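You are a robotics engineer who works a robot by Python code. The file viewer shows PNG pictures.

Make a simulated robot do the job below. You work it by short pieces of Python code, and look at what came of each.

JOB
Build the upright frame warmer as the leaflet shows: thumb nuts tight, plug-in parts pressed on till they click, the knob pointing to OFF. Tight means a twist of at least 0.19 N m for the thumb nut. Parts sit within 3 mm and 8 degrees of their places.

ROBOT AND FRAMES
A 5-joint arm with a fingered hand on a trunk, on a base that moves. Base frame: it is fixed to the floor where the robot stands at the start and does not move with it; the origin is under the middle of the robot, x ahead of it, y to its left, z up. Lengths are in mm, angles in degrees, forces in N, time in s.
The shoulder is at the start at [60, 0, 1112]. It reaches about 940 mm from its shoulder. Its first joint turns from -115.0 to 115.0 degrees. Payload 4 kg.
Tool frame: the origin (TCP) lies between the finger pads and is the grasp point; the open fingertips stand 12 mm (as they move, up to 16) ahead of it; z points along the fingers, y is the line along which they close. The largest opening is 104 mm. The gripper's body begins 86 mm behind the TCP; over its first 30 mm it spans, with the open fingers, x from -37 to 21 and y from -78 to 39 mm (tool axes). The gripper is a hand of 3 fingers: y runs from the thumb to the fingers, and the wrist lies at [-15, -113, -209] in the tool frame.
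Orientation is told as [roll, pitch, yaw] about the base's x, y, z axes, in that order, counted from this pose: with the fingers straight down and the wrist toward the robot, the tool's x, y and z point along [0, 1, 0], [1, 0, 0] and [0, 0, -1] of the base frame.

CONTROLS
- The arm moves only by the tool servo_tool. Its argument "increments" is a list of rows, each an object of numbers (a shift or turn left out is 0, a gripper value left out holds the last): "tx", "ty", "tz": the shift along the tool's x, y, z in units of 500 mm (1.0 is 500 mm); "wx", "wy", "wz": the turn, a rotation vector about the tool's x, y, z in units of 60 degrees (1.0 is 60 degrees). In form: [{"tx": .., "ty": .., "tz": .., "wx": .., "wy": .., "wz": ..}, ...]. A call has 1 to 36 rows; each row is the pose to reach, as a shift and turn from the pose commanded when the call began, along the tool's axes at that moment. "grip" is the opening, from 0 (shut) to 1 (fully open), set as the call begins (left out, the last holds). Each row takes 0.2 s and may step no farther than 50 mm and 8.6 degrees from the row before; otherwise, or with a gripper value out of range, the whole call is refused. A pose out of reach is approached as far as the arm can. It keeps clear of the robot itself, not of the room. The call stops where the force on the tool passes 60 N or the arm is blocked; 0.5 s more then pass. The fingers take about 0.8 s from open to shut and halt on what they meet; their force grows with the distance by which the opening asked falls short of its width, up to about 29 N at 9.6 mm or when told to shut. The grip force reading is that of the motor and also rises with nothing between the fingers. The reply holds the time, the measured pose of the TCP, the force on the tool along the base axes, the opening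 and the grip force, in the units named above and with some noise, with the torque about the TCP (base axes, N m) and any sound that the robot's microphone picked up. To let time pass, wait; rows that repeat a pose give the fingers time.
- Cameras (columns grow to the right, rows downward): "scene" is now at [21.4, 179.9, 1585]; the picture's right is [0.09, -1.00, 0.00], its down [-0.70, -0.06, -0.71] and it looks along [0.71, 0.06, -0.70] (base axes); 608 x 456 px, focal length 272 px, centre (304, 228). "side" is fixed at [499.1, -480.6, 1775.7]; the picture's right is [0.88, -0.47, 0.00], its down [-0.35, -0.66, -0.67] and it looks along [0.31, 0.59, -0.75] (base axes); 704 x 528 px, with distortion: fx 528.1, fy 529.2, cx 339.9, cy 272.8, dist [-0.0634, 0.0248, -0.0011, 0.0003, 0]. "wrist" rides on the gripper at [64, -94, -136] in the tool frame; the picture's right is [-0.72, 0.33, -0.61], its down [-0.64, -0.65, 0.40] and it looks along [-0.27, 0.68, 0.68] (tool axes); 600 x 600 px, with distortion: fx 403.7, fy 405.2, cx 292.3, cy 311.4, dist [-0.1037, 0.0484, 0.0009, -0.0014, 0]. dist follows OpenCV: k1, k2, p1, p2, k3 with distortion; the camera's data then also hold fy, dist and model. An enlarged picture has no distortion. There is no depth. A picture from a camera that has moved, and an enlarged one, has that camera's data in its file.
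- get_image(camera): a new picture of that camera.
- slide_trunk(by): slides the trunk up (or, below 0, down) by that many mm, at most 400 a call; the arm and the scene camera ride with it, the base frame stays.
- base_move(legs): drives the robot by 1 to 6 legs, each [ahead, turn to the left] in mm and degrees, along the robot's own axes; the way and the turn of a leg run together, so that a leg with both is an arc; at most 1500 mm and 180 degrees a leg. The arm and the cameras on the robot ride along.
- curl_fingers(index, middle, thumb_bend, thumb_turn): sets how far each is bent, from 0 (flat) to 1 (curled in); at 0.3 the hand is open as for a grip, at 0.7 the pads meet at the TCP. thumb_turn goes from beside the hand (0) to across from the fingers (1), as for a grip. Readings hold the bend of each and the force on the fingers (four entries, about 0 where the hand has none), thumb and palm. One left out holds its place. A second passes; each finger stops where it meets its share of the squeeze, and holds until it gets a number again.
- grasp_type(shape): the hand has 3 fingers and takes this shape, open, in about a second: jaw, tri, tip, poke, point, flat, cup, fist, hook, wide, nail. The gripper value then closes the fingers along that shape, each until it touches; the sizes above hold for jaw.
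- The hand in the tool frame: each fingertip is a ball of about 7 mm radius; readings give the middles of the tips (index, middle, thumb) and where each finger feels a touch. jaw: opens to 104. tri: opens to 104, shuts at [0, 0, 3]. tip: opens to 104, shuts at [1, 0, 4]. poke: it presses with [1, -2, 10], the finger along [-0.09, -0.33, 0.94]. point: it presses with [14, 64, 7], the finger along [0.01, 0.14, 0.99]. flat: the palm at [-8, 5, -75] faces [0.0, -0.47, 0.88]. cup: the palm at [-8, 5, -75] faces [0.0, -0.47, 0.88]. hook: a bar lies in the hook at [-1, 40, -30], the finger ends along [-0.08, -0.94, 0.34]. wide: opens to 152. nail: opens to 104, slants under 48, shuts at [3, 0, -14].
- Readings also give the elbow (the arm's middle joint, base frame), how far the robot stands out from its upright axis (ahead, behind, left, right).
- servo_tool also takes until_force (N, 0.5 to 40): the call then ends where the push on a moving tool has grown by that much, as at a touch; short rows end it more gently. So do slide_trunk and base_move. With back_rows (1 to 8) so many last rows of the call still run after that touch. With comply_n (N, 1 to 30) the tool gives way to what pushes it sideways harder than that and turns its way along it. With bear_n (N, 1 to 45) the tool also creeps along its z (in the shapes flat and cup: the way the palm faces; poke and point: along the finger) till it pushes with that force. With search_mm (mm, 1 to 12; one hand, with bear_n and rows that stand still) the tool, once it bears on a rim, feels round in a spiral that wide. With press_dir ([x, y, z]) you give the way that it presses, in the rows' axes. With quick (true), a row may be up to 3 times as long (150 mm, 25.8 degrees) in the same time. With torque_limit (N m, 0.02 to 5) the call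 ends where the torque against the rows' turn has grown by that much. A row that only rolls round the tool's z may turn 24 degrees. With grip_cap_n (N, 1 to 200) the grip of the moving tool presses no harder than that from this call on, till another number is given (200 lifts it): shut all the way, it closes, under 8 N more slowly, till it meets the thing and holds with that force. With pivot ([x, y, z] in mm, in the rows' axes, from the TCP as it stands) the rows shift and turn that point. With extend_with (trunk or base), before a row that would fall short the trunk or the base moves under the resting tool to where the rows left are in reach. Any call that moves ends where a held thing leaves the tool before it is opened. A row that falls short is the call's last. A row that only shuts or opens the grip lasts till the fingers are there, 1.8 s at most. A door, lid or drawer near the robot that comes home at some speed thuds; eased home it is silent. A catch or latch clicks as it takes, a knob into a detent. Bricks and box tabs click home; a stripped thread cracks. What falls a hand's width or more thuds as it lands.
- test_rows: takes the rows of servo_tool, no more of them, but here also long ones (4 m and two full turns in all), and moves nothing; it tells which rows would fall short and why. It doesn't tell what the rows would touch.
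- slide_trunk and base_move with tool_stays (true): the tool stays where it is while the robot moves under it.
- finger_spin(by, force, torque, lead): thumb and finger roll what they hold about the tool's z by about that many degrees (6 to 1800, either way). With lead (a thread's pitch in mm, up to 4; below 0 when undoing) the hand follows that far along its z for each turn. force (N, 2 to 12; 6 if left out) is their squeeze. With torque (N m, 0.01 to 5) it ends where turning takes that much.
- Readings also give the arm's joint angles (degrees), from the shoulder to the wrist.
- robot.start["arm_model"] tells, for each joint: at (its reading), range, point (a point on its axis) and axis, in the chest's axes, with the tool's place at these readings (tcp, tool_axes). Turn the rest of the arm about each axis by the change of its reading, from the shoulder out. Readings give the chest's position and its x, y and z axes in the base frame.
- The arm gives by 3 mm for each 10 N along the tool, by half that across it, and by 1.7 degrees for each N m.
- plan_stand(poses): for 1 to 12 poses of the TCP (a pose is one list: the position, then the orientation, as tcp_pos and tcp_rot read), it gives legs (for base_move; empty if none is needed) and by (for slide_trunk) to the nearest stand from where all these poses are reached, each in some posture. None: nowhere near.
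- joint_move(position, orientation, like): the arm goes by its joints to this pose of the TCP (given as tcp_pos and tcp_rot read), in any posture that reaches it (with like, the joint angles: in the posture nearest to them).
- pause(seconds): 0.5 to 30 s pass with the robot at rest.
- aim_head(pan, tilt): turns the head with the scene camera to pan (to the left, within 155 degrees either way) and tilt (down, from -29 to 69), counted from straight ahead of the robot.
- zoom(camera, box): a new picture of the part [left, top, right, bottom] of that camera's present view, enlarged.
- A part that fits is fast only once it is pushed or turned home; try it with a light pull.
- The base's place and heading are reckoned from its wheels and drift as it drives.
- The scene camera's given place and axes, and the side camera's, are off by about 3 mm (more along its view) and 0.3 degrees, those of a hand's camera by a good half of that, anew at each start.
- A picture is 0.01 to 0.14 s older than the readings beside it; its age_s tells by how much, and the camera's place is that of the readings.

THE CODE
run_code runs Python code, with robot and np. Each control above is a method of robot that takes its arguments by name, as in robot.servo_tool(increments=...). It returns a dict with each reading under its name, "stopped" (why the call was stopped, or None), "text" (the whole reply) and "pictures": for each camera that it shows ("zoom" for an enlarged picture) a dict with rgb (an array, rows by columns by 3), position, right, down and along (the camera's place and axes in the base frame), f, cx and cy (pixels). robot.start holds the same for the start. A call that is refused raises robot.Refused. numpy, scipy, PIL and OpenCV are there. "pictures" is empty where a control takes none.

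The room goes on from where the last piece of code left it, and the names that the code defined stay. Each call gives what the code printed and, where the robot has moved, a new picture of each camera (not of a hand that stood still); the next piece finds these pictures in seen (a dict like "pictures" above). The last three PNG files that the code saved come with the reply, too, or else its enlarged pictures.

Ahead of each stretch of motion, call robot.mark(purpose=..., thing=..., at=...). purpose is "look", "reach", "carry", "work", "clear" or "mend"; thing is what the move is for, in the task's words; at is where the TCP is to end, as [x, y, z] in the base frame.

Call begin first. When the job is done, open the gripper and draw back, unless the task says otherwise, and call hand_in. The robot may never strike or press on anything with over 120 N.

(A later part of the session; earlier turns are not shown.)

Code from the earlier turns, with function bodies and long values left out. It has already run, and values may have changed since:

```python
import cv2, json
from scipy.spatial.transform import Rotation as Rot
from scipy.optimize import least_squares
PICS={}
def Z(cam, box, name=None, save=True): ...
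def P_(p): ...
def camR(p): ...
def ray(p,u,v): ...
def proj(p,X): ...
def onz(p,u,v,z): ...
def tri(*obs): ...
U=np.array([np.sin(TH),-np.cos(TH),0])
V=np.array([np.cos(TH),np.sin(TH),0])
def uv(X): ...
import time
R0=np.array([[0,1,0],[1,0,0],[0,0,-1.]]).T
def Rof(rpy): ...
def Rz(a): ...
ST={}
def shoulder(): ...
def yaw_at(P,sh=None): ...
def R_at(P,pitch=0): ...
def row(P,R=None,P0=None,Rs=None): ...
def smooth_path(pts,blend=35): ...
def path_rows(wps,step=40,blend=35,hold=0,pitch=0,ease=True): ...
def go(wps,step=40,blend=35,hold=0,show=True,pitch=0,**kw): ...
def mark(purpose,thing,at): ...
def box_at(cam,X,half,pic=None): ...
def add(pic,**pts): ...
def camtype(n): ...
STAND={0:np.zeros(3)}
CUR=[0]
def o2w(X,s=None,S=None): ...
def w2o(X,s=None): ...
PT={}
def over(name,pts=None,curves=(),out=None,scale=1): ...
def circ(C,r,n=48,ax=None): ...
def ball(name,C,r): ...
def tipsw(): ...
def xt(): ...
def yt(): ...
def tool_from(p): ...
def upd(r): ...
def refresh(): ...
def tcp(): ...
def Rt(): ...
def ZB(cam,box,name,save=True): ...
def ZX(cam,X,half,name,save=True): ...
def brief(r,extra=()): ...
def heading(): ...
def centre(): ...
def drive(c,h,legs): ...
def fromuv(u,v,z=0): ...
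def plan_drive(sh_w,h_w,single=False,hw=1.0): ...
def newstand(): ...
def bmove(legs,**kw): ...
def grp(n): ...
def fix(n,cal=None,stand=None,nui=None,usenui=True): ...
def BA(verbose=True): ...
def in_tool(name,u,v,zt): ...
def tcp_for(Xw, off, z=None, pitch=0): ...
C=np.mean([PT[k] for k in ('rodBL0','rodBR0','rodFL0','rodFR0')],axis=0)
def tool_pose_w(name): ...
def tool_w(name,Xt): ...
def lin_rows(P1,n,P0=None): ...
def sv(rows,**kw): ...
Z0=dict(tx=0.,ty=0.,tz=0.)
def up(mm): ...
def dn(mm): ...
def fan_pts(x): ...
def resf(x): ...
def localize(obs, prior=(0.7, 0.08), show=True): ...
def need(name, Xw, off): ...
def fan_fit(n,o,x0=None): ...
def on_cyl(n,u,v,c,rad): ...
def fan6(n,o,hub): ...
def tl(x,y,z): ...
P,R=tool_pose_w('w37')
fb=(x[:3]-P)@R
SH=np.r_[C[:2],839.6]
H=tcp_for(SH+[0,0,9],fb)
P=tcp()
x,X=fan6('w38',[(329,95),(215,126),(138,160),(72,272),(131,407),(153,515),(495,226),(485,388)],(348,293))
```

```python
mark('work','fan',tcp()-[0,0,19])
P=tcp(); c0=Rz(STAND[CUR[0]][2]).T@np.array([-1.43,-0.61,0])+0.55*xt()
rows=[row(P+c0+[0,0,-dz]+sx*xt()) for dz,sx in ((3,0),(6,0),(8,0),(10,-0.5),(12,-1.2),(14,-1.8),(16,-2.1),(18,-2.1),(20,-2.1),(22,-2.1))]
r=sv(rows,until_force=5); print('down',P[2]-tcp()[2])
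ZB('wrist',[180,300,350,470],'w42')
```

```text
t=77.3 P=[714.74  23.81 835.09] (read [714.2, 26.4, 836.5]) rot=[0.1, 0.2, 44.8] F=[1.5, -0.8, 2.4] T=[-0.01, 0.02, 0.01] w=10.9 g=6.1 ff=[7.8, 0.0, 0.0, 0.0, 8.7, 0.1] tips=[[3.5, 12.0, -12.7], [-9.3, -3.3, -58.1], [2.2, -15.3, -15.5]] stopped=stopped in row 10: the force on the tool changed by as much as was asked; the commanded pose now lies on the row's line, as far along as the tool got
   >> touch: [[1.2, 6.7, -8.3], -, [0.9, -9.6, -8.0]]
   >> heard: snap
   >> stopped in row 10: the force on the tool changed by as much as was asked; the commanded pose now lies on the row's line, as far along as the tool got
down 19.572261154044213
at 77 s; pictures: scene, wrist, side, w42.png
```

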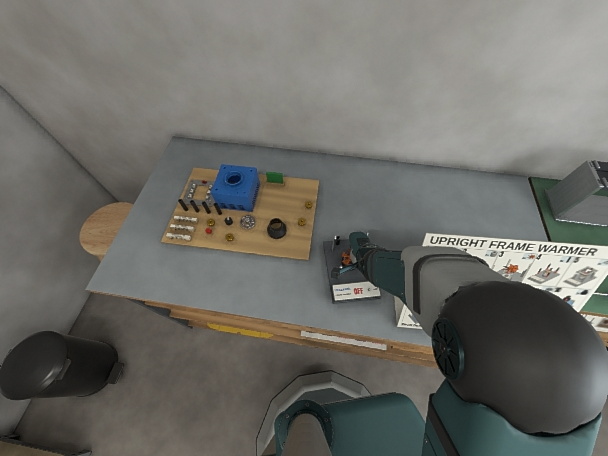

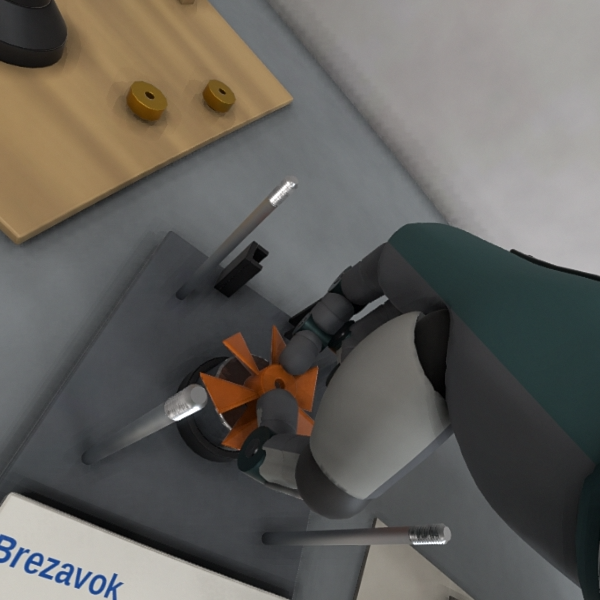

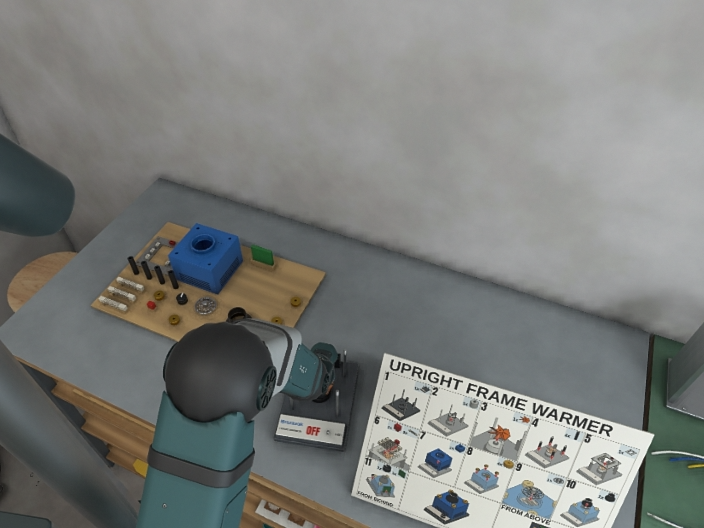

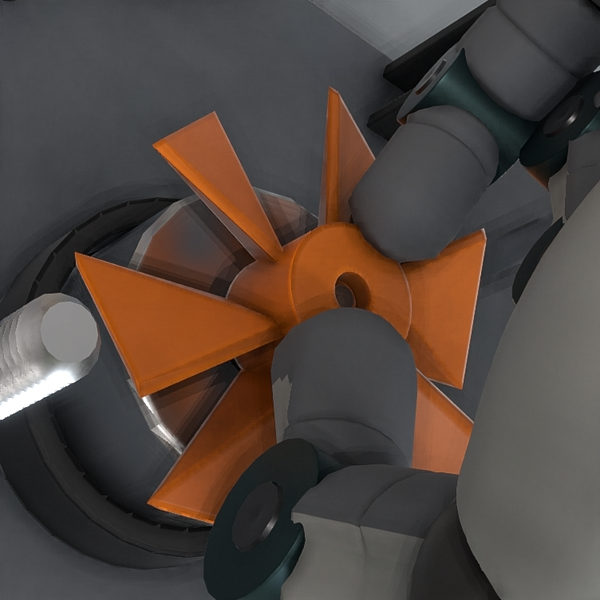

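```python
mark('clear','fan',tcp()+[0,0,100])
r=sv([Z0],grip=0.28,grip_cap_n=200)
r=go([tcp()+[0,0,105]],step=40)
WR=np.array([-15.1,-113.7,-209.2]); AX=np.array([0,0.602,0.799])
from scipy.optimize import brentq
TILT=[0.,0.]
def yaw_for(P,roll=0,pitch=0,sh=None):
    sh=shoulder() if sh is None else sh
    def f(y):
        R=Rof([roll,pitch,y]); a=R@AX; w=np.array(P)+R@WR-sh; return (a[0]*w[1]-a[1]*w[0])
    y0=yaw_at(P,sh)-np.degrees(np.arctan(1.327*np.sin(np.radians(roll))))
    return brentq(f,y0-25,y0+25)
def R_at(P,pitch=None,roll=None):
    roll=TILT[0] if roll is None else roll; pitch=TILT[1] if pitch is None else pitch
    return Rof([roll,pitch,yaw_for(P,roll,pitch)])
def rpy(R): return Rot.from_matrix(R@R0.T).as_euler('xyz',degrees=True)
def path_rows(wps,step=40,blend=35,hold=0,tilt=None,span=(0,0.7),nmin=1):
    Cc=smooth_path([tcp()]+list(wps),blend)
    s=np.r_[0,np.cumsum(np.linalg.norm(np.diff(Cc,axis=0),axis=1))]; L=s[-1]
    t0=np.array(TILT); t1=t0 if tilt is None else np.array(tilt,float)
    n=max(nmin,int(np.ceil(L/step)))
    while True:
        w=np.ones(n+(n>=2))
        if n>=2: w[0]=0.55; w[-1]=0.45
        f=np.cumsum(w)/w.sum(); Ps=np.c_[[np.interp(f*L,s,Cc[:,k]) for k in range(3)]].T
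        g=np.clip((f-span[0])/(span[1]-span[0]),0,1)
        Rs=[R_at(P,pitch=(t0+(t1-t0)*k)[1],roll=(t0+(t1-t0)*k)[0]) for P,k in zip(Ps,g)]
        an=[np.degrees(Rot.from_matrix(a.T@b).magnitude()) for a,b in zip([Rt()]+Rs[:-1],Rs)]
        if max(an)<7.5 or n>34: break
        n+=1
    rows=[row(P,R) for P,R in zip(Ps,Rs)]
    return rows+[rows[-1]]*hold
def go(wps,step=40,blend=35,hold=0,show=True,tilt=None,span=(0,0.7),test=False,**kw):
    if np.ndim(wps[0])==0: wps=[wps]
    rows=path_rows(wps,step,blend,hold,tilt,span)
    if test: print(len(rows),robot.test_rows(increments=rows)['text']); return
    r=upd(robot.servo_tool(increments=rows,**kw))
    if tilt is not None: TILT[:]=list(map(float,tilt))
    if show: brief(r); print('   err',tcp()-np.array(wps[-1]))
    return r
def tcp_for(Xw,off,z=None,tilt=None):
    t=TILT if tilt is None else tilt; X=w2o(Xw); P=X.copy()
    for i in range(4): P=X-R_at(P,t[1],t[0])@np.array(off,float)
    if z is not None: P[2]=z
    return P
for k in ('sp1','sp2','sp3','sp4','hcFL'): print(k,uv(PT[k]))
for us in (300,340,380):
    sh=fromuv(us,35,1112)
    print(us,[(round(yaw_for(PT[k],-32,0,sh)-38.7,1),round(np.linalg.norm((PT[k]-sh)[:2]))) for k in ('sp1','sp4','rodFL','rodBL')])
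lg=plan_drive(fromuv(340,35),-30); lg=plan_drive(fromuv(340,35),-30,single=True)
ZX('scene',C+[0,0,30],50.7,'c43'); ZX('wrist',C+[0,0,30],70,'w43')
```

```text
t=78.5 P=[714.18  23.93 836.22] (read [713.6, 24.5, 836.8]) rot=[0.0, 0.2, 44.8] F=[-0.7, -0.2, 0.0] T=[-0.01, 0.0, 0.0] w=29.0 g=0.1 ff=[0.0, 0.0, 0.0, 0.0, 0.0, 0.0] tips=[[2.2, 22.6, -13.9], [-8.9, -3.6, -49.5], [2.1, -23.3, -15.1]] stopped=None
   >> mean force: [0.34, -0.31, 0.65]
t=79.7 P=[711.99  22.95 941.89] (read [711.4, 21.8, 941.0]) rot=[0.0, -0.1, 44.7] F=[-0.7, 0.3, -0.5] T=[-0.01, 0.01, -0.02] w=29.2 g=0.0 ff=[0.0, 0.1, 0.1, 0.1, 0.1, 0.1] tips=[[2.2, 22.6, -13.9], [-9.0, -2.5, -47.7], [2.1, -23.3, -15.1]] stopped=None
   err [-2.19 -0.98  0.67]
sp1 [-135.06  701.41  840.33]
sp2 [-95.07 701.13 840.34]
sp3 [-54.85 700.99 840.31]
sp4 [-14.96 701.1  840.33]
hcFL [-27.54 721.45 873.62]
300 [(69.3, 796), (61.6, 737), (25.5, 494), (29.1, 578)]
340 [(71.6, 818), (64.3, 755), (30.1, 487), (33.1, 574)]
380 [(73.8, 842), (66.9, 774), (34.8, 484), (37.1, 573)]
legs [[-84.6, -28.62], [-84.6, 34.21]] end heading -30.3 centre uv [284.16  13.21] max v 22.9
legs [[-162.0, -90.06]] end heading -126.0 centre uv [323.84  92.76] max v 92.8
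at 80 s; pictures: scene, wrist, side, c43.png, w43.png
```

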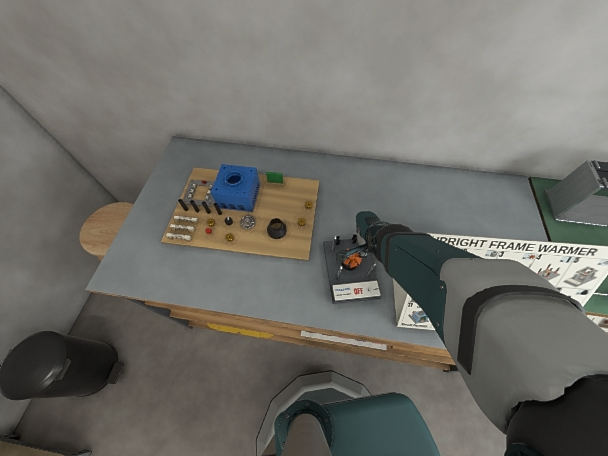

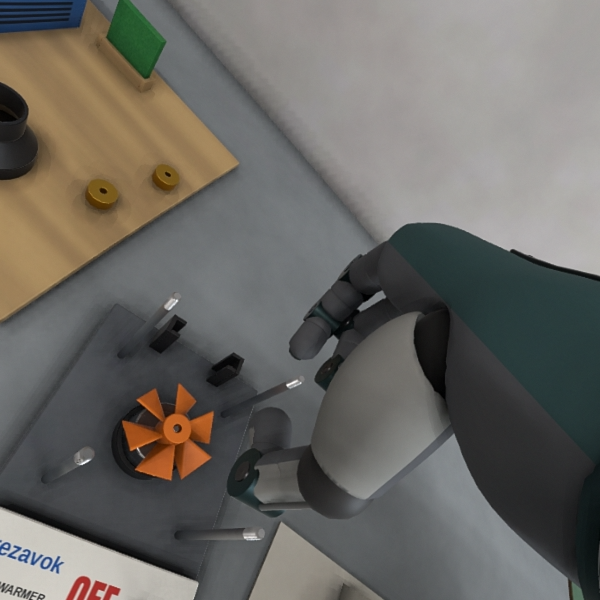

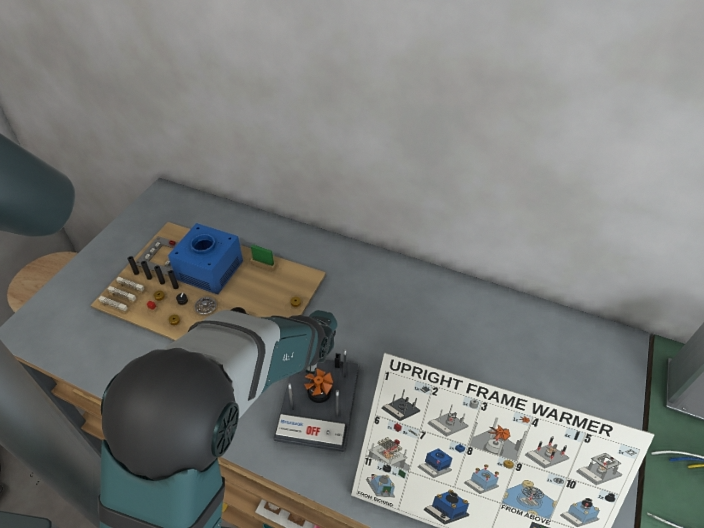

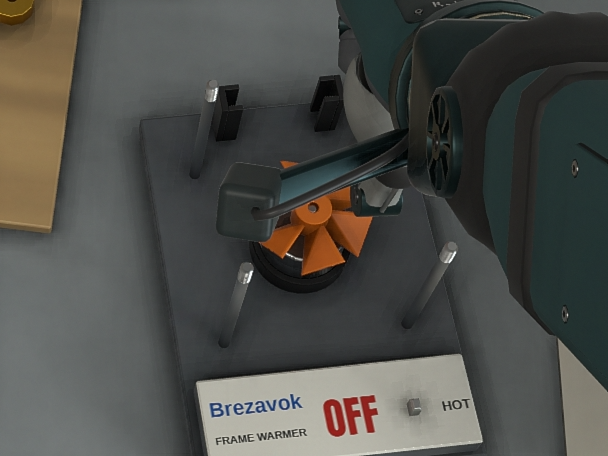

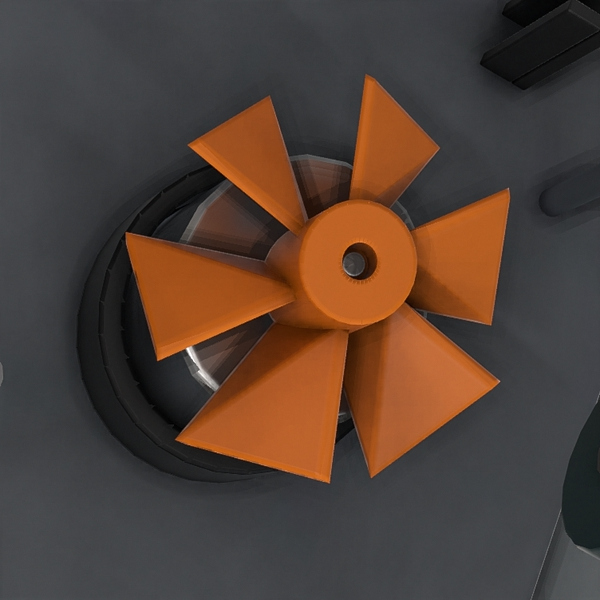

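```python
mark('reach','spacer',w2o(PT['sp4']))
r=upd(robot.grasp_type(shape='tip'))
r=bmove([[-175,0]])
T4=[-34,0]
G=tcp_for(PT['sp4']-[0,0,7],[0.5,-1,3.5],tilt=T4); print(G,yaw_for(G,T4[0])-38.7)
go([[G[0]+40,G[1]-90,950],[G[0],G[1],925],G+[0,0,45]],tilt=T4,test=True)
ZX('scene',PT['hFL']+[0,-40,-60],50.7,'c44'); ZX('scene',C,50.7,'c45')
over('c44',pts=[PT[k] for k in ('nut1','nut2','hFL','hFR','sp1','sp2','sp3','sp4','pBL','knob')],out='a')
```

```text
t=82.3 P=[574.56 121.8  940.95] (read [576.0, 122.5, 941.2]) rot=[0.1, 0.0, 44.6] F=[0.7, -0.2, 0.2] T=[-0.01, 0.0, -0.03] w=98.8 g=0.1 ff=[0.0, 0.0, 0.1, 0.1, 0.0, 0.1] tips=[[1.4, 58.3, 2.7], [-9.0, -2.5, -47.7], [1.2, -58.6, 1.6]] stopped=None joint angles=[-80.6, 24.8, 0.0, 116.6, 0.0, 1.5, 0.0] robot x, y, heading=[150.5, -235.1, -36.1]
   shoulder uv [ 346.9    -7.89 1110.33] heading -35.96460913527906
[531.61 455.87 836.52] 64.5814563703795
16 every row is in reach
fingertips at the last pose, as now bent (base frame): [[520.0, 512.0, 879.0], [515.0, 448.0, 926.0], [546.0, 398.0, 880.0]]
at 82 s; pictures: scene, wrist, side, c44.png, c45.png, a.png
```

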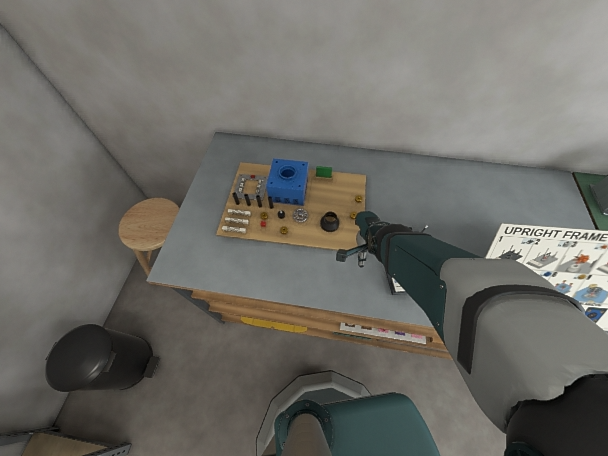

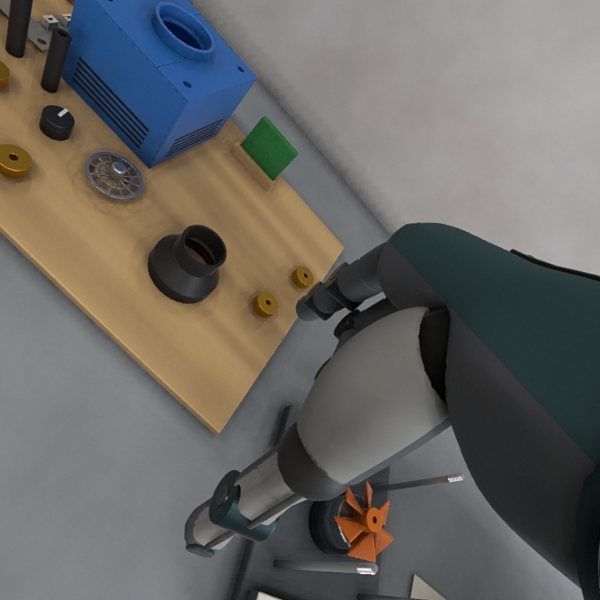

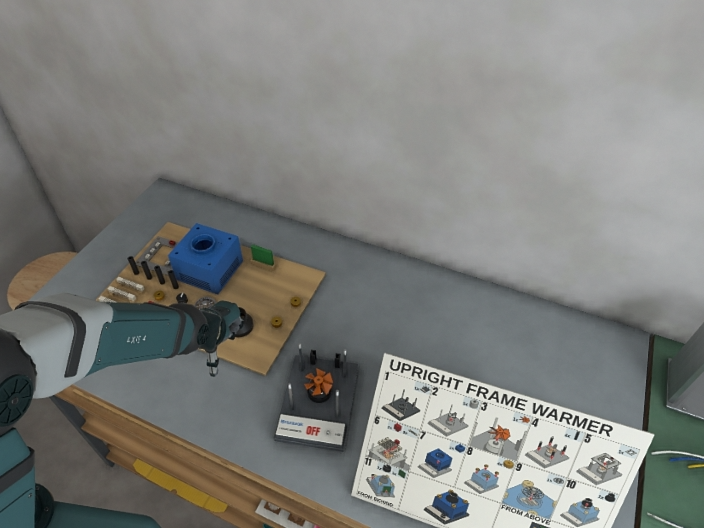

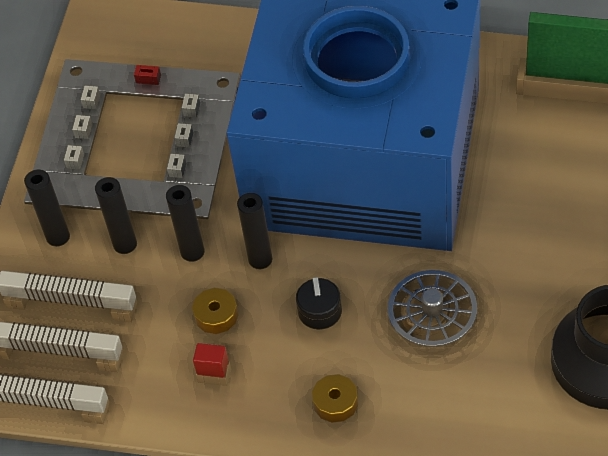

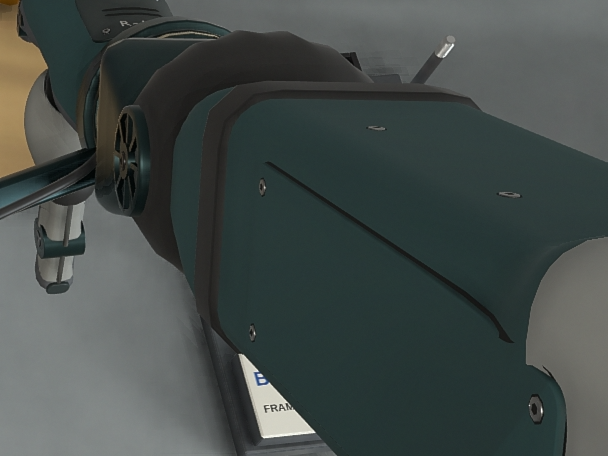

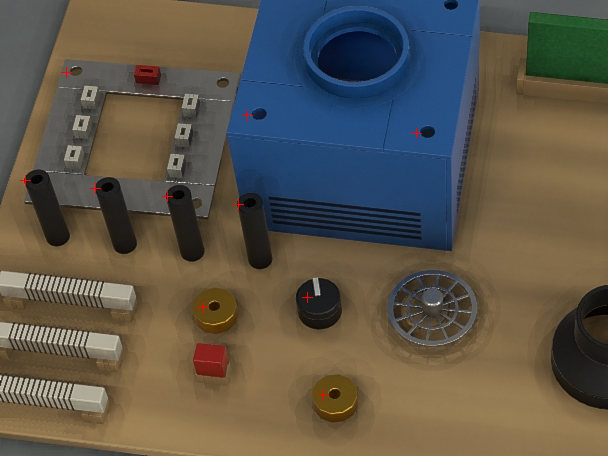

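```python
def ortho(q,X,half,res,e1=None,e2=None):
    e1=U if e1 is None else e1; e2=-V if e2 is None else e2
    n=int(half/res); a=np.arange(-n,n+1)*res; A,B=np.meshgrid(a,a)
    W=np.array(X)+A[...,None]*e1+B[...,None]*e2; pp=proj(q,W.reshape(-1,3)).reshape(*A.shape,2).astype(np.float32)
    H,Wd=q['rgb'].shape[:2]; ok=(pp[...,0]>=0)&(pp[...,0]<=Wd-1)&(pp[...,1]>=0)&(pp[...,1]<=H-1)
    return cv2.remap(q['rgb'],pp[...,0],pp[...,1],cv2.INTER_CUBIC,borderMode=cv2.BORDER_REPLICATE),ok
LM={}
def landmark(name,X,refs,half=12):
    LM[name]=dict(X=np.array(X,float),refs=list(refs),half=half)
def match(q,X,ref,half,search,res):
    t,ok=ortho(fix(ref),X,half,res)
    if ok.mean()<0.97: return None
    s,ok=ortho(q,X,half+search,res)
    c=ok.shape[0]//2
    if not ok[c,c]: return None
    f=lambda a: cv2.GaussianBlur(a.astype(np.float32),(0,0),1.0)
    hp=lambda a: f(a)-cv2.GaussianBlur(a.astype(np.float32),(0,0),half/res/1.5)
    m=cv2.matchTemplate(hp(s),hp(t),cv2.TM_CCOEFF_NORMED); _,sc,_,(i,j)=cv2.minMaxLoc(m)
    if not(0<i<m.shape[1]-1 and 0<j<m.shape[0]-1): return None
    di=0.5*(m[j,i-1]-m[j,i+1])/(m[j,i-1]-2*m[j,i]+m[j,i+1]); dj=0.5*(m[j-1,i]-m[j+1,i])/(m[j-1,i]-2*m[j,i]+m[j+1,i])
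    c=(m.shape[0]-1)/2; d=(i+di-c)*res*U-(j+dj-c)*res*V
    return sc,d
def find_lms(names,search=25,res=0.5,thr=0.72,only=None):
    out=[]
    for n in names:
        q=fix(n)
        for k,l in LM.items():
            if only and k not in only: continue
            if ((l['X']-q['position'])@q['along'])<20: continue
            dv=lambda p: (p['position']-l['X'])/np.linalg.norm(p['position']-l['X'])
            refs=sorted([r_ for r_ in l['refs'] if r_!=n],key=lambda r_:-dv(fix(r_))@dv(q))[:2]
            ms=[m for m in (match(q,l['X'],r_,l['half'],search,res) for r_ in refs) if m]
            if not ms: continue
            sc,d=max(ms,key=lambda m:m[0])
            if sc>thr: out.append((n,k,sc,d,proj(q,l['X']+d)))
    return out
def auto_loc(names,search=28,show=True):
    s=CUR[0]
    for it,(se,tol) in enumerate(((search,4.0),(6,1.5))):
        o=find_lms(names,se)
        D=np.array([m[3] for m in o]); cnt=[(np.linalg.norm(D-d,axis=1)<tol+2).sum() for d in D]
        keep=[m for m in o if np.linalg.norm(m[3]-D[int(np.argmax(cnt))])<tol+(6 if it==0 else 2)]
        S0_=STAND[s].copy()
        def res(x):
            st=dict(STAND); st[s]=x
            return np.r_[np.concatenate([(onz(fix(n,stand=st),*p,LM[k]['X'][2])-LM[k]['X'])[:2] for n,k,sc,d,p in keep]),(x[2]-S0_[2])/1.0]
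        r=least_squares(res,STAND[s],loss='soft_l1',f_scale=0.5); STAND[s]=r.x
    e=np.linalg.norm(r.fun[:-1].reshape(-1,2),axis=1)
    if show: print('stand',STAND[s],'n',len(keep),'res',{m[1]:round(float(a),1) for m,a in zip(keep,e)}); print('   shoulder uv',uv(o2w(shoulder())),'heading',round(heading()+STAND[s][2],2))
for k in ('nut1','nut2','knob','hFL','hFR','hBR','pBL','pfuse','pL2','pR2','grille','fuse'): landmark(k,PT[k],['c10','cp1','cp2','c1'],11)
for k in ('nut3','nut4'): landmark(k,PT[k],['c12','cp3'],11)
landmark('hBL',PT['hBL'],['cp2'],11)
landmark('bFR',onz(fix('c11'),80,190,786),['c11','c43','cb1'],16); landmark('bBR',onz(fix('c12'),384,92,786),['c12','cp2'],16); landmark('bBL',onz(fix('cp1'),41,42,786),['cp1'],16)
landmark('Brez',onz(fix('c11'),285,378,808),['c11','c43','sb2'],16); landmark('OFF',onz(fix('c11'),380,378,808),['c11','c43','sb2'],15)
landmark('fholder',onz(fix('c12'),172,112,796),['c12','cp2'],10)
def scene_fix(extra=True):
    ZX('scene',fromuv(20,730,800),80,'L1_%d'%CUR[0],False); ZX('scene',fromuv(340,600,800),80,'L2_%d'%CUR[0],False)
    auto_loc(['L1_%d'%CUR[0],'L2_%d'%CUR[0]])
t=time.time(); scene_fix(); print(time.time()-t)
over('c44',pts=[PT[k] for k in ('nut1','nut2','hFL','hFR','sp1','sp2','sp3','sp4','pBL','knob')],out='a')
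```

```text
stand [ 1.4  -1.36  0.48] n 18 res {'nut1': 0.2, 'nut2': 0.3, 'knob': 0.7, 'hFL': 0.2, 'hFR': 0.1, 'pBL': 0.2, 'pfuse': 0.5, 'pL2': 0.1, 'pR2': 0.4, 'grille': 0.3, 'fuse': 0.3, 'nut4': 0.3, 'hBL': 0.6, 'bBL': 0.7, 'fholder': 0.8}
   shoulder uv [ 342.94   -8.95 1110.33] heading -35.48
5.580562353134155
at 82 s; pictures: a.png
```

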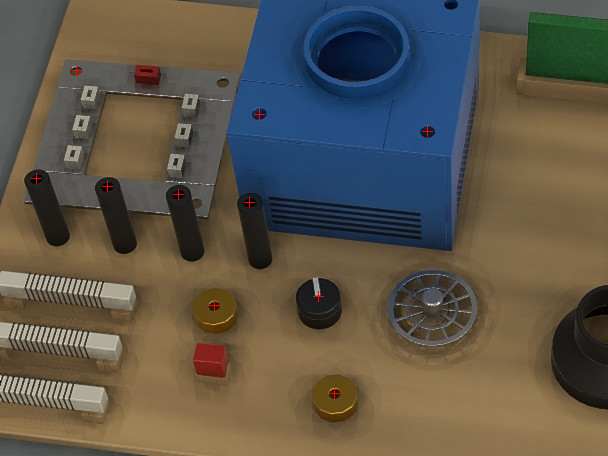

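```python
G=tcp_for(PT['sp4']-[0,0,8],[0.5,-1,3.5],tilt=T4); zt_=R_at(G,0,T4[0])[:,2]
r=go([G-110*zt_+[0,0,20],G-26*zt_],tilt=T4,grip=0.27,hold=2,step=35,span=(0,0.75))
print(r['joint angles'])
ZB('wrist',[150,250,400,500],'w46'); ZX('scene',PT['sp4'],50.7,'c46'); ZX('side',PT['sp4'],58.7,'s46')
```

```text
t=86.1 P=[524.99 448.09 857.39] (read [524.2, 447.9, 856.3]) rot=[-34.1, 0.1, 103.6] F=[0.2, 0.5, 0.0] T=[0.03, 0.03, 0.02] w=28.9 g=0.0 ff=[0.0, 0.1, 0.0, 0.0, 0.0, 0.1] tips=[[-0.7, 20.5, 4.1], [-9.4, -4.6, -46.5], [0.5, -22.1, 2.6]] stopped=None
   >> mean force: [-0.12, 0.46, 0.08]
   err [ 2.37 -1.24  0.31]
[-102.9, 65.6, 0.0, 60.6, 0.0, 5.2, -48.4]
at 86 s; pictures: scene, wrist, side, w46.png, c46.png, s46.png
```

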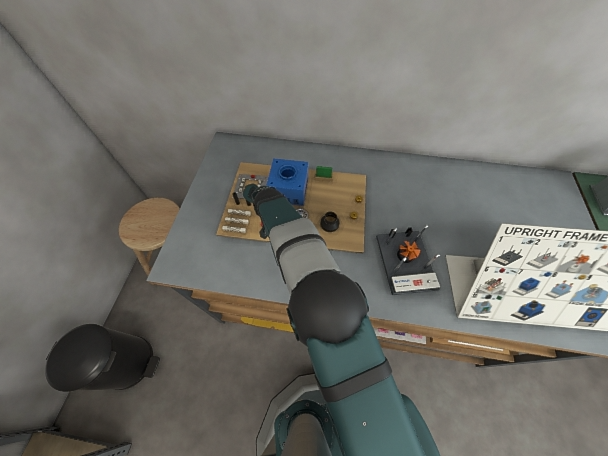

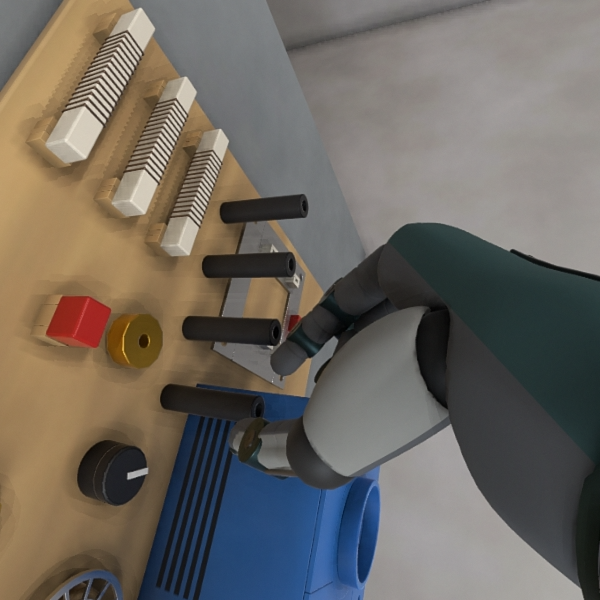

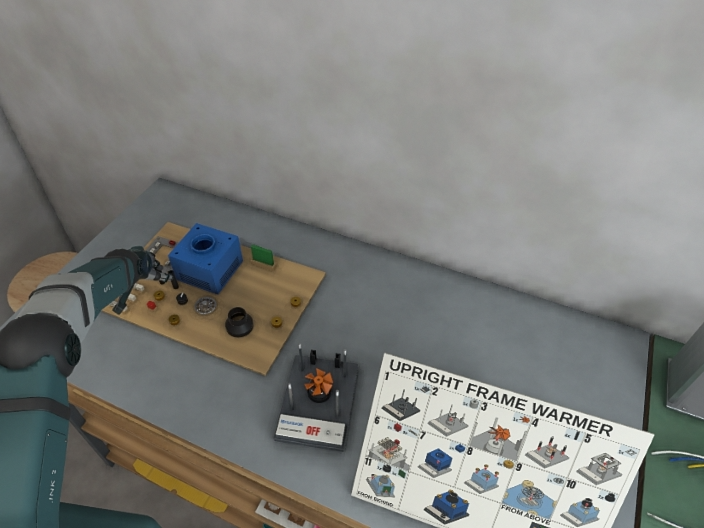

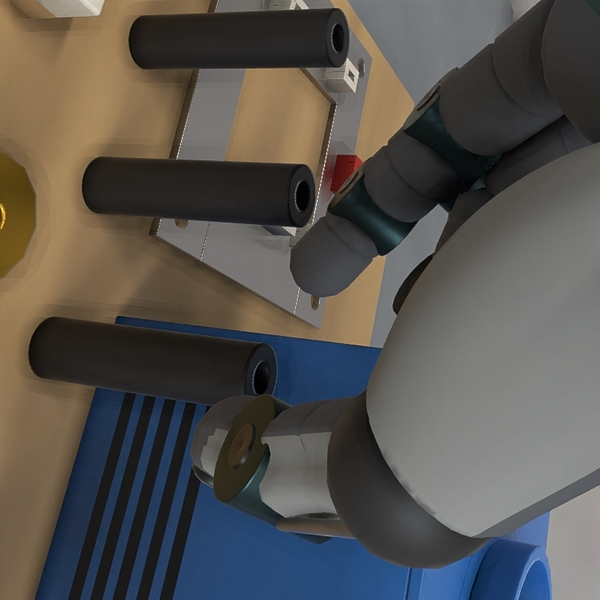

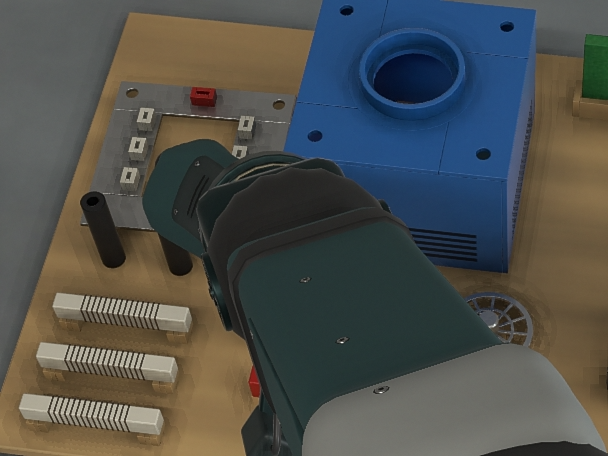

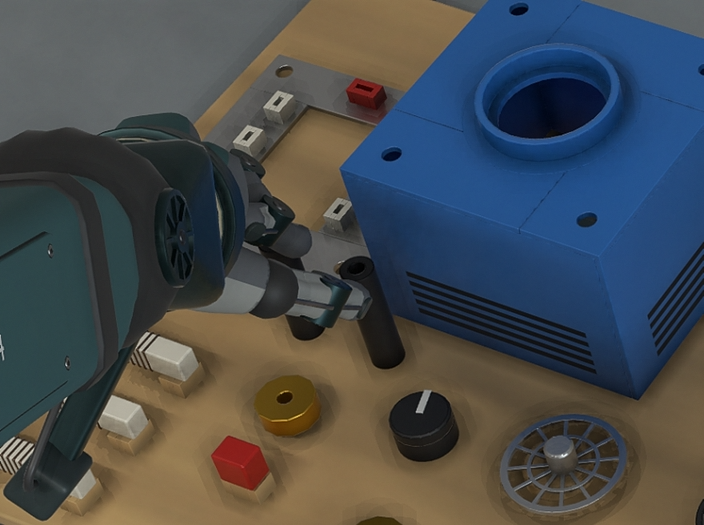

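```python
ZB('wrist',[10,0,250,240],'wbars'); ZB('wrist',[20,260,170,410],'wfuse')
localize([('w46','sp4',262,378),('w46','sp3',303,196),('w46','sp2',338,38),('w46','pBR',315,303)],prior=(1.0,0.1))
d=need('w46',PT['sp4']-[0,0,9],[0.5,-0.8,3.5]); print(d,Rt().T@d)
P=tcp(); side=d-(d@Rt()[:,2])*Rt()[:,2]
r=sv([row(P+side+(d-side)*f) for f in (0.25,0.6,0.87,1,1)],grip=0.24)
r=sv([Z0]*7,grip=0.0,grip_cap_n=14)
ZB('wrist',[150,270,370,490],'w47')
```

```text
pose error [-3.14 -0.22 -1.93 -0.04  0.11  0.11] px [-0.39  0.89 -0.6   0.3   0.67 -0.63 -0.7  -3.17]
[ 15.37   4.31 -20.67] [-1.55  0.57 26.06]
t=87.5 P=[538.74 453.4  836.73] (read [538.2, 453.3, 835.4]) rot=[-33.8, 0.2, 102.6] F=[0.4, -0.5, 0.1] T=[0.01, 0.01, 0.02] w=24.2 g=0.1 ff=[0.0, 0.1, 0.1, 0.0, 0.1, 0.0] tips=[[0.3, 19.9, 4.3], [-9.4, -4.6, -46.5], [0.3, -20.9, 3.1]] stopped=None
t=90.7 P=[540.78 454.7  835.67] (read [539.3, 454.2, 836.5]) rot=[-33.8, 0.2, 102.6] F=[1.5, 0.7, 0.5] T=[-0.03, 0.0, 0.0] w=3.1 g=13.5 ff=[1.3, 0.1, 0.1, 0.1, 0.8, 0.0] tips=[[1.2, 6.0, 3.7], [-7.6, -3.9, -48.6], [-0.8, -8.0, 2.4]] stopped=None
   >> mean force: [1.67, 0.83, 0.34]
   >> touch: [[5.2, 3.6, 0.9], -, [3.4, -4.1, -3.8]]
at 91 s; pictures: scene, wrist, side, wbars.png, wfuse.png, w47.png
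```

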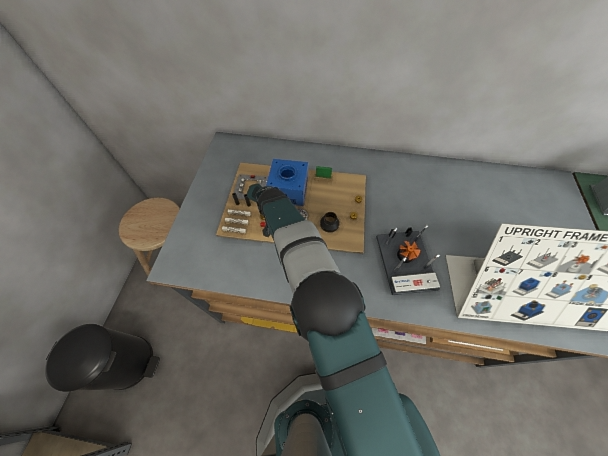

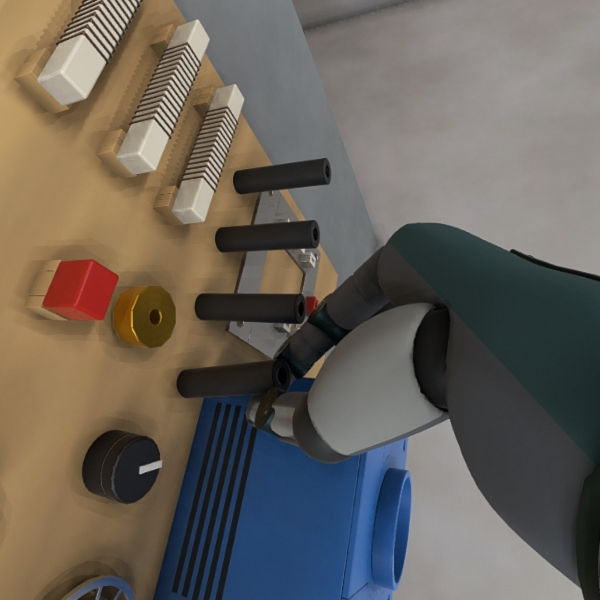

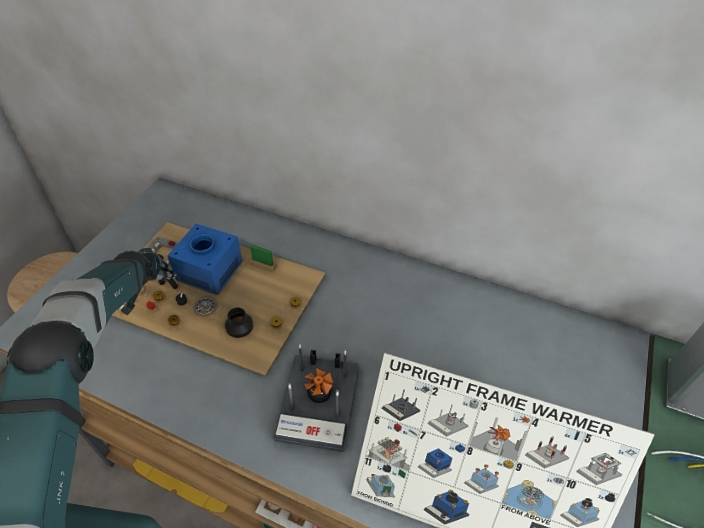

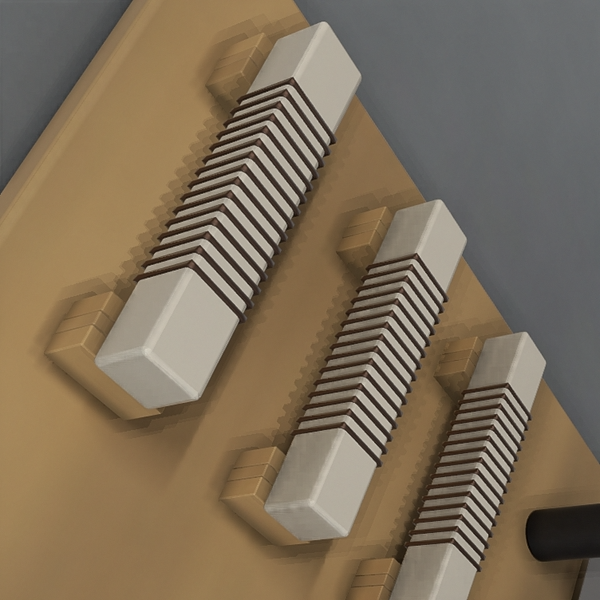

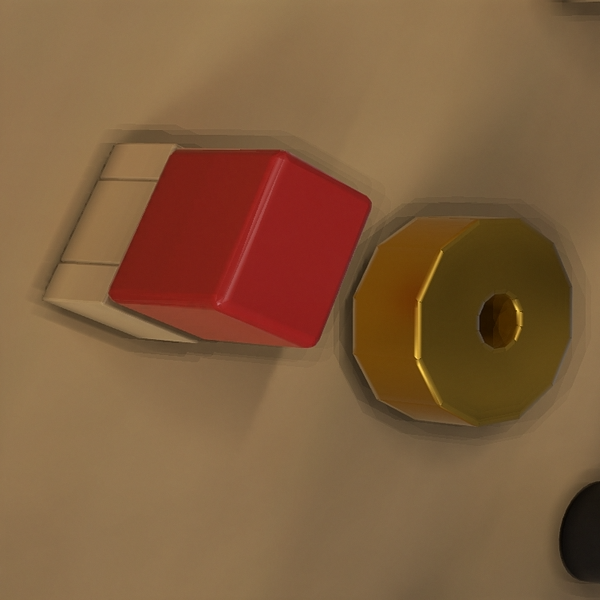

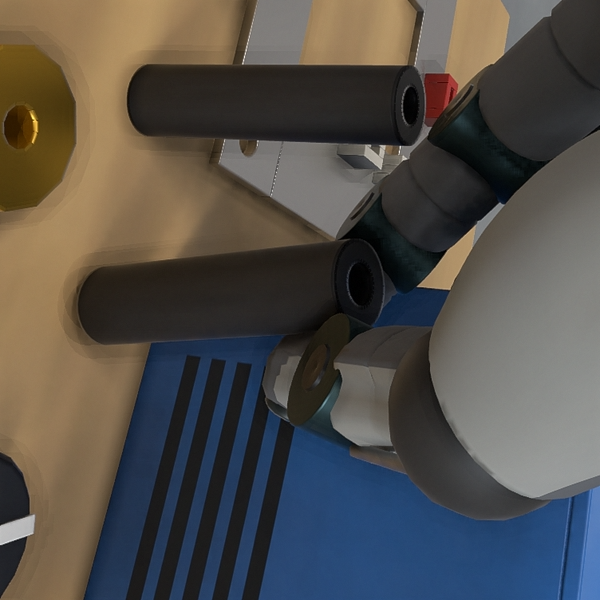

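```python
ZX('side',PT['sp4'],58.7,'s47')
localize([('w47','sp3',410,105),('w47','nut1',21,128)],prior=(2.0,0.1))
P,R=tool_pose_w('w47'); print('tool',uv(P)); print('orig sp4 top in tool',(PT['sp4']-P)@R,'grip point',(PT['sp4']-[0,0,9]-P)@R)
def cyl_curves(n,b,t,r):
    q=fix(n); ax=(t-b)/np.linalg.norm(t-b); a=np.cross(ax,[1,0,0]); a/=np.linalg.norm(a); c=np.cross(ax,a); th=np.linspace(0,2*np.pi,41)
    ring=np.outer(np.cos(th),a)+np.outer(np.sin(th),c); s=np.cross(ax,b-q['position']); s/=np.linalg.norm(s)
    return [b+r*ring,t+r*ring,np.array([b+r*s,t+r*s]),np.array([b-r*s,t-r*s])]
top=onz(fix('w47'),361,284,840.5); print('top now',uv(top),'was',uv(PT['sp4']))
over('w47',curves=cyl_curves('w47',np.r_[PT['sp4'][:2],786],PT['sp4'],7)+cyl_curves('w47',np.r_[PT['sp3'][:2],786],PT['sp3'],7),out='a')
over('s47',curves=cyl_curves('s47',np.r_[PT['sp4'][:2],786],PT['sp4'],7),out='b',scale=1.5)
```

```text
pose error [-2.48 -0.85  0.13  0.    0.01  0.  ] px [ 0.41  0.22 -0.39 -0.31]
tool [-16.63 702.1  835.78]
orig sp4 top in tool [-2.39 -1.94 -3.88] grip point [ 2.62 -1.93  3.6 ]
top now [-21.6 695.3 840.5] was [-14.96 701.1  840.33]
at 91 s; pictures: s47.png, a.png, b.png
```

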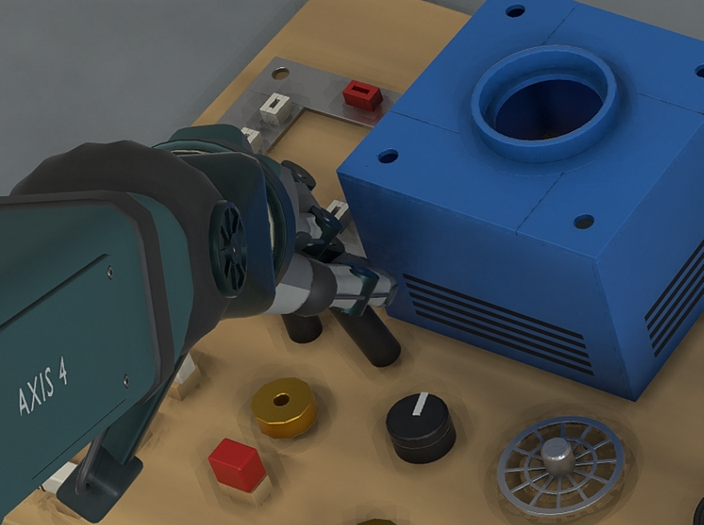

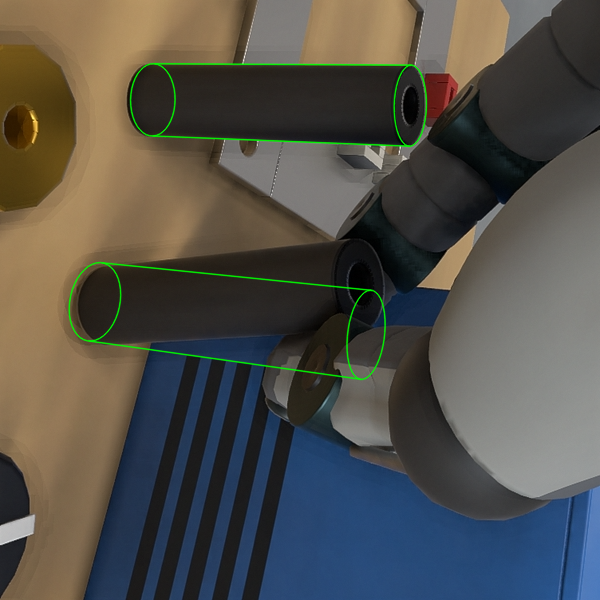

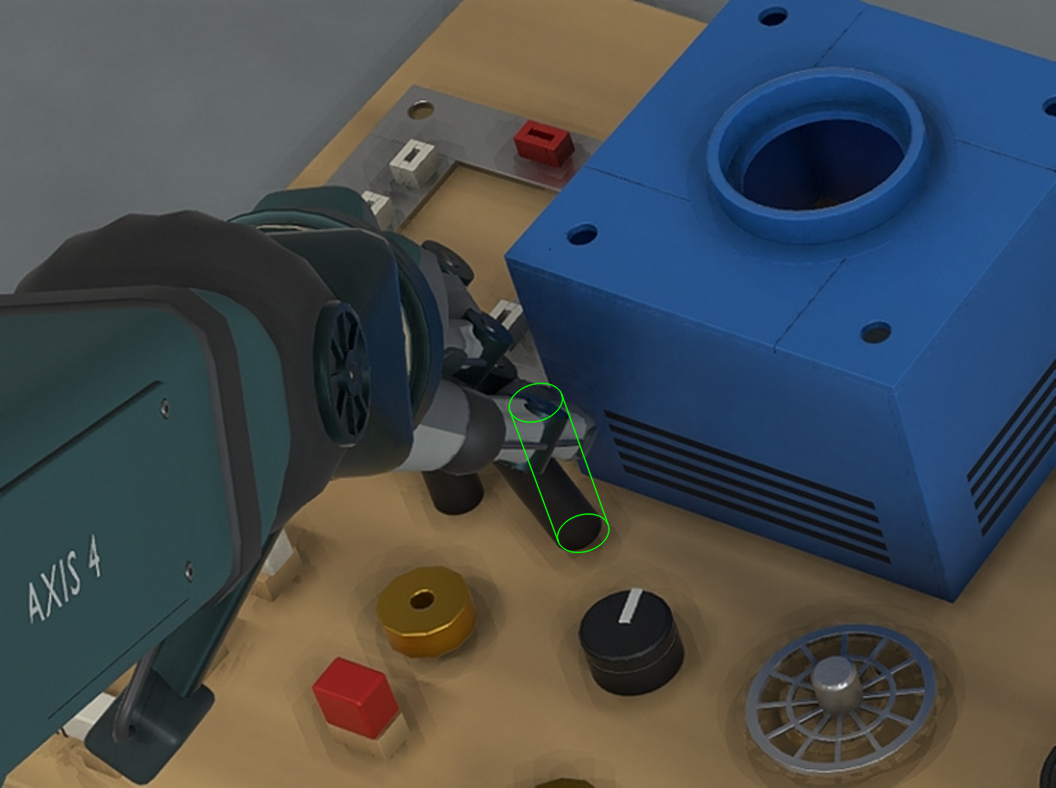

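```python
def edge_pts(n,p0,p1,k=12,R=6):
    # strongest edge near the segment p0-p1 of picture n
    im=PICS[n]['rgb'].astype(np.float32); p0=np.array(p0,float); p1=np.array(p1,float); t=(p1-p0)/np.linalg.norm(p1-p0); nr=np.array([-t[1],t[0]]); out=[]
    s=np.arange(-R,R+0.01,0.25)
    for f in np.linspace(0,1,k):
        c=p0+(p1-p0)*f; pr=0
        for o in (-1.5,0,1.5):
            q=(c+o*t+s[:,None]*nr).astype(np.float32); pr=pr+cv2.remap(im,q[None,:,0],q[None,:,1],cv2.INTER_LINEAR)[0]
        g=np.linalg.norm(pr[4:]-pr[:-4],axis=1); i=np.argmax(g); out.append(c+s[i+2]*nr)
    return np.array(out)
def fit_cyl(sil,ends,b0,t0,r=7.,Lc=54.3):
    # sil: [(picture, pixels on the outline)], ends: [(picture,u,v,0 bottom/1 top)]
    rs=[ray(fix(n),*p) for n,ps in sil for p in ps]
    def res(x):
        b=x[:3]; ax=np.array([x[3],x[4],1]); ax/=np.linalg.norm(ax); out=[]
        for o,d in rs:
            nn=np.cross(d,ax); nn/=np.linalg.norm(nn); out.append((abs((o-b)@nn)-r)/0.2)
        for n,u,v,e in ends: out+=list((proj(fix(n),b+ax*Lc*e)-[u,v])/1.5)
        return np.array(out)
    a=(t0-b0)/(t0-b0)[2]; s=least_squares(res,[*b0,a[0],a[1]],loss='soft_l1'); x=s.x; ax=np.array([x[3],x[4],1]); ax/=np.linalg.norm(ax)
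    return x[:3],x[:3]+ax*Lc,s.cost
sil=[('w47',edge_pts('w47',(110,265),(330,242))),('w47',edge_pts('w47',(110,343),(290,335))),('s47',edge_pts('s47',(396,345),(376,314),6,4)),('s47',edge_pts('s47',(363,354),(337,318),6,4))]
b,t_,c=fit_cyl(sil,[('w47',361,284,1)],np.r_[PT['sp4'][:2],787],top); print(uv(b),uv(t_),c,'tilt',np.degrees(np.arccos((t_-b)[2]/54.3)))
P,R=tool_pose_w('w47'); hdir=np.array([0.829,0,-0.559])
for f in (0.85,0.92,1): q=(b+(t_-b)*f-P)@R; print(q,q@hdir)
over('s47',curves=cyl_curves('s47',b,t_,7),out='b',scale=1.5); over('w47',curves=cyl_curves('w47',b,t_,7)+[ball('w47',tool_w('w47',ST['fingertips'][i]),6) for i in (0,2)],out='a')
```

```text
[-14.07 698.81 789.73] [-20.42 690.25 842.97] 9.521159688346433 tilt 11.320827571696865
[ 9.37 -2.01 -5.33] 10.748058610365185
[ 7.91 -1.87 -8.83] 11.489342180327714
[  6.23  -1.72 -12.83] 12.336523403142145
at 91 s; pictures: b.png, a.png
```

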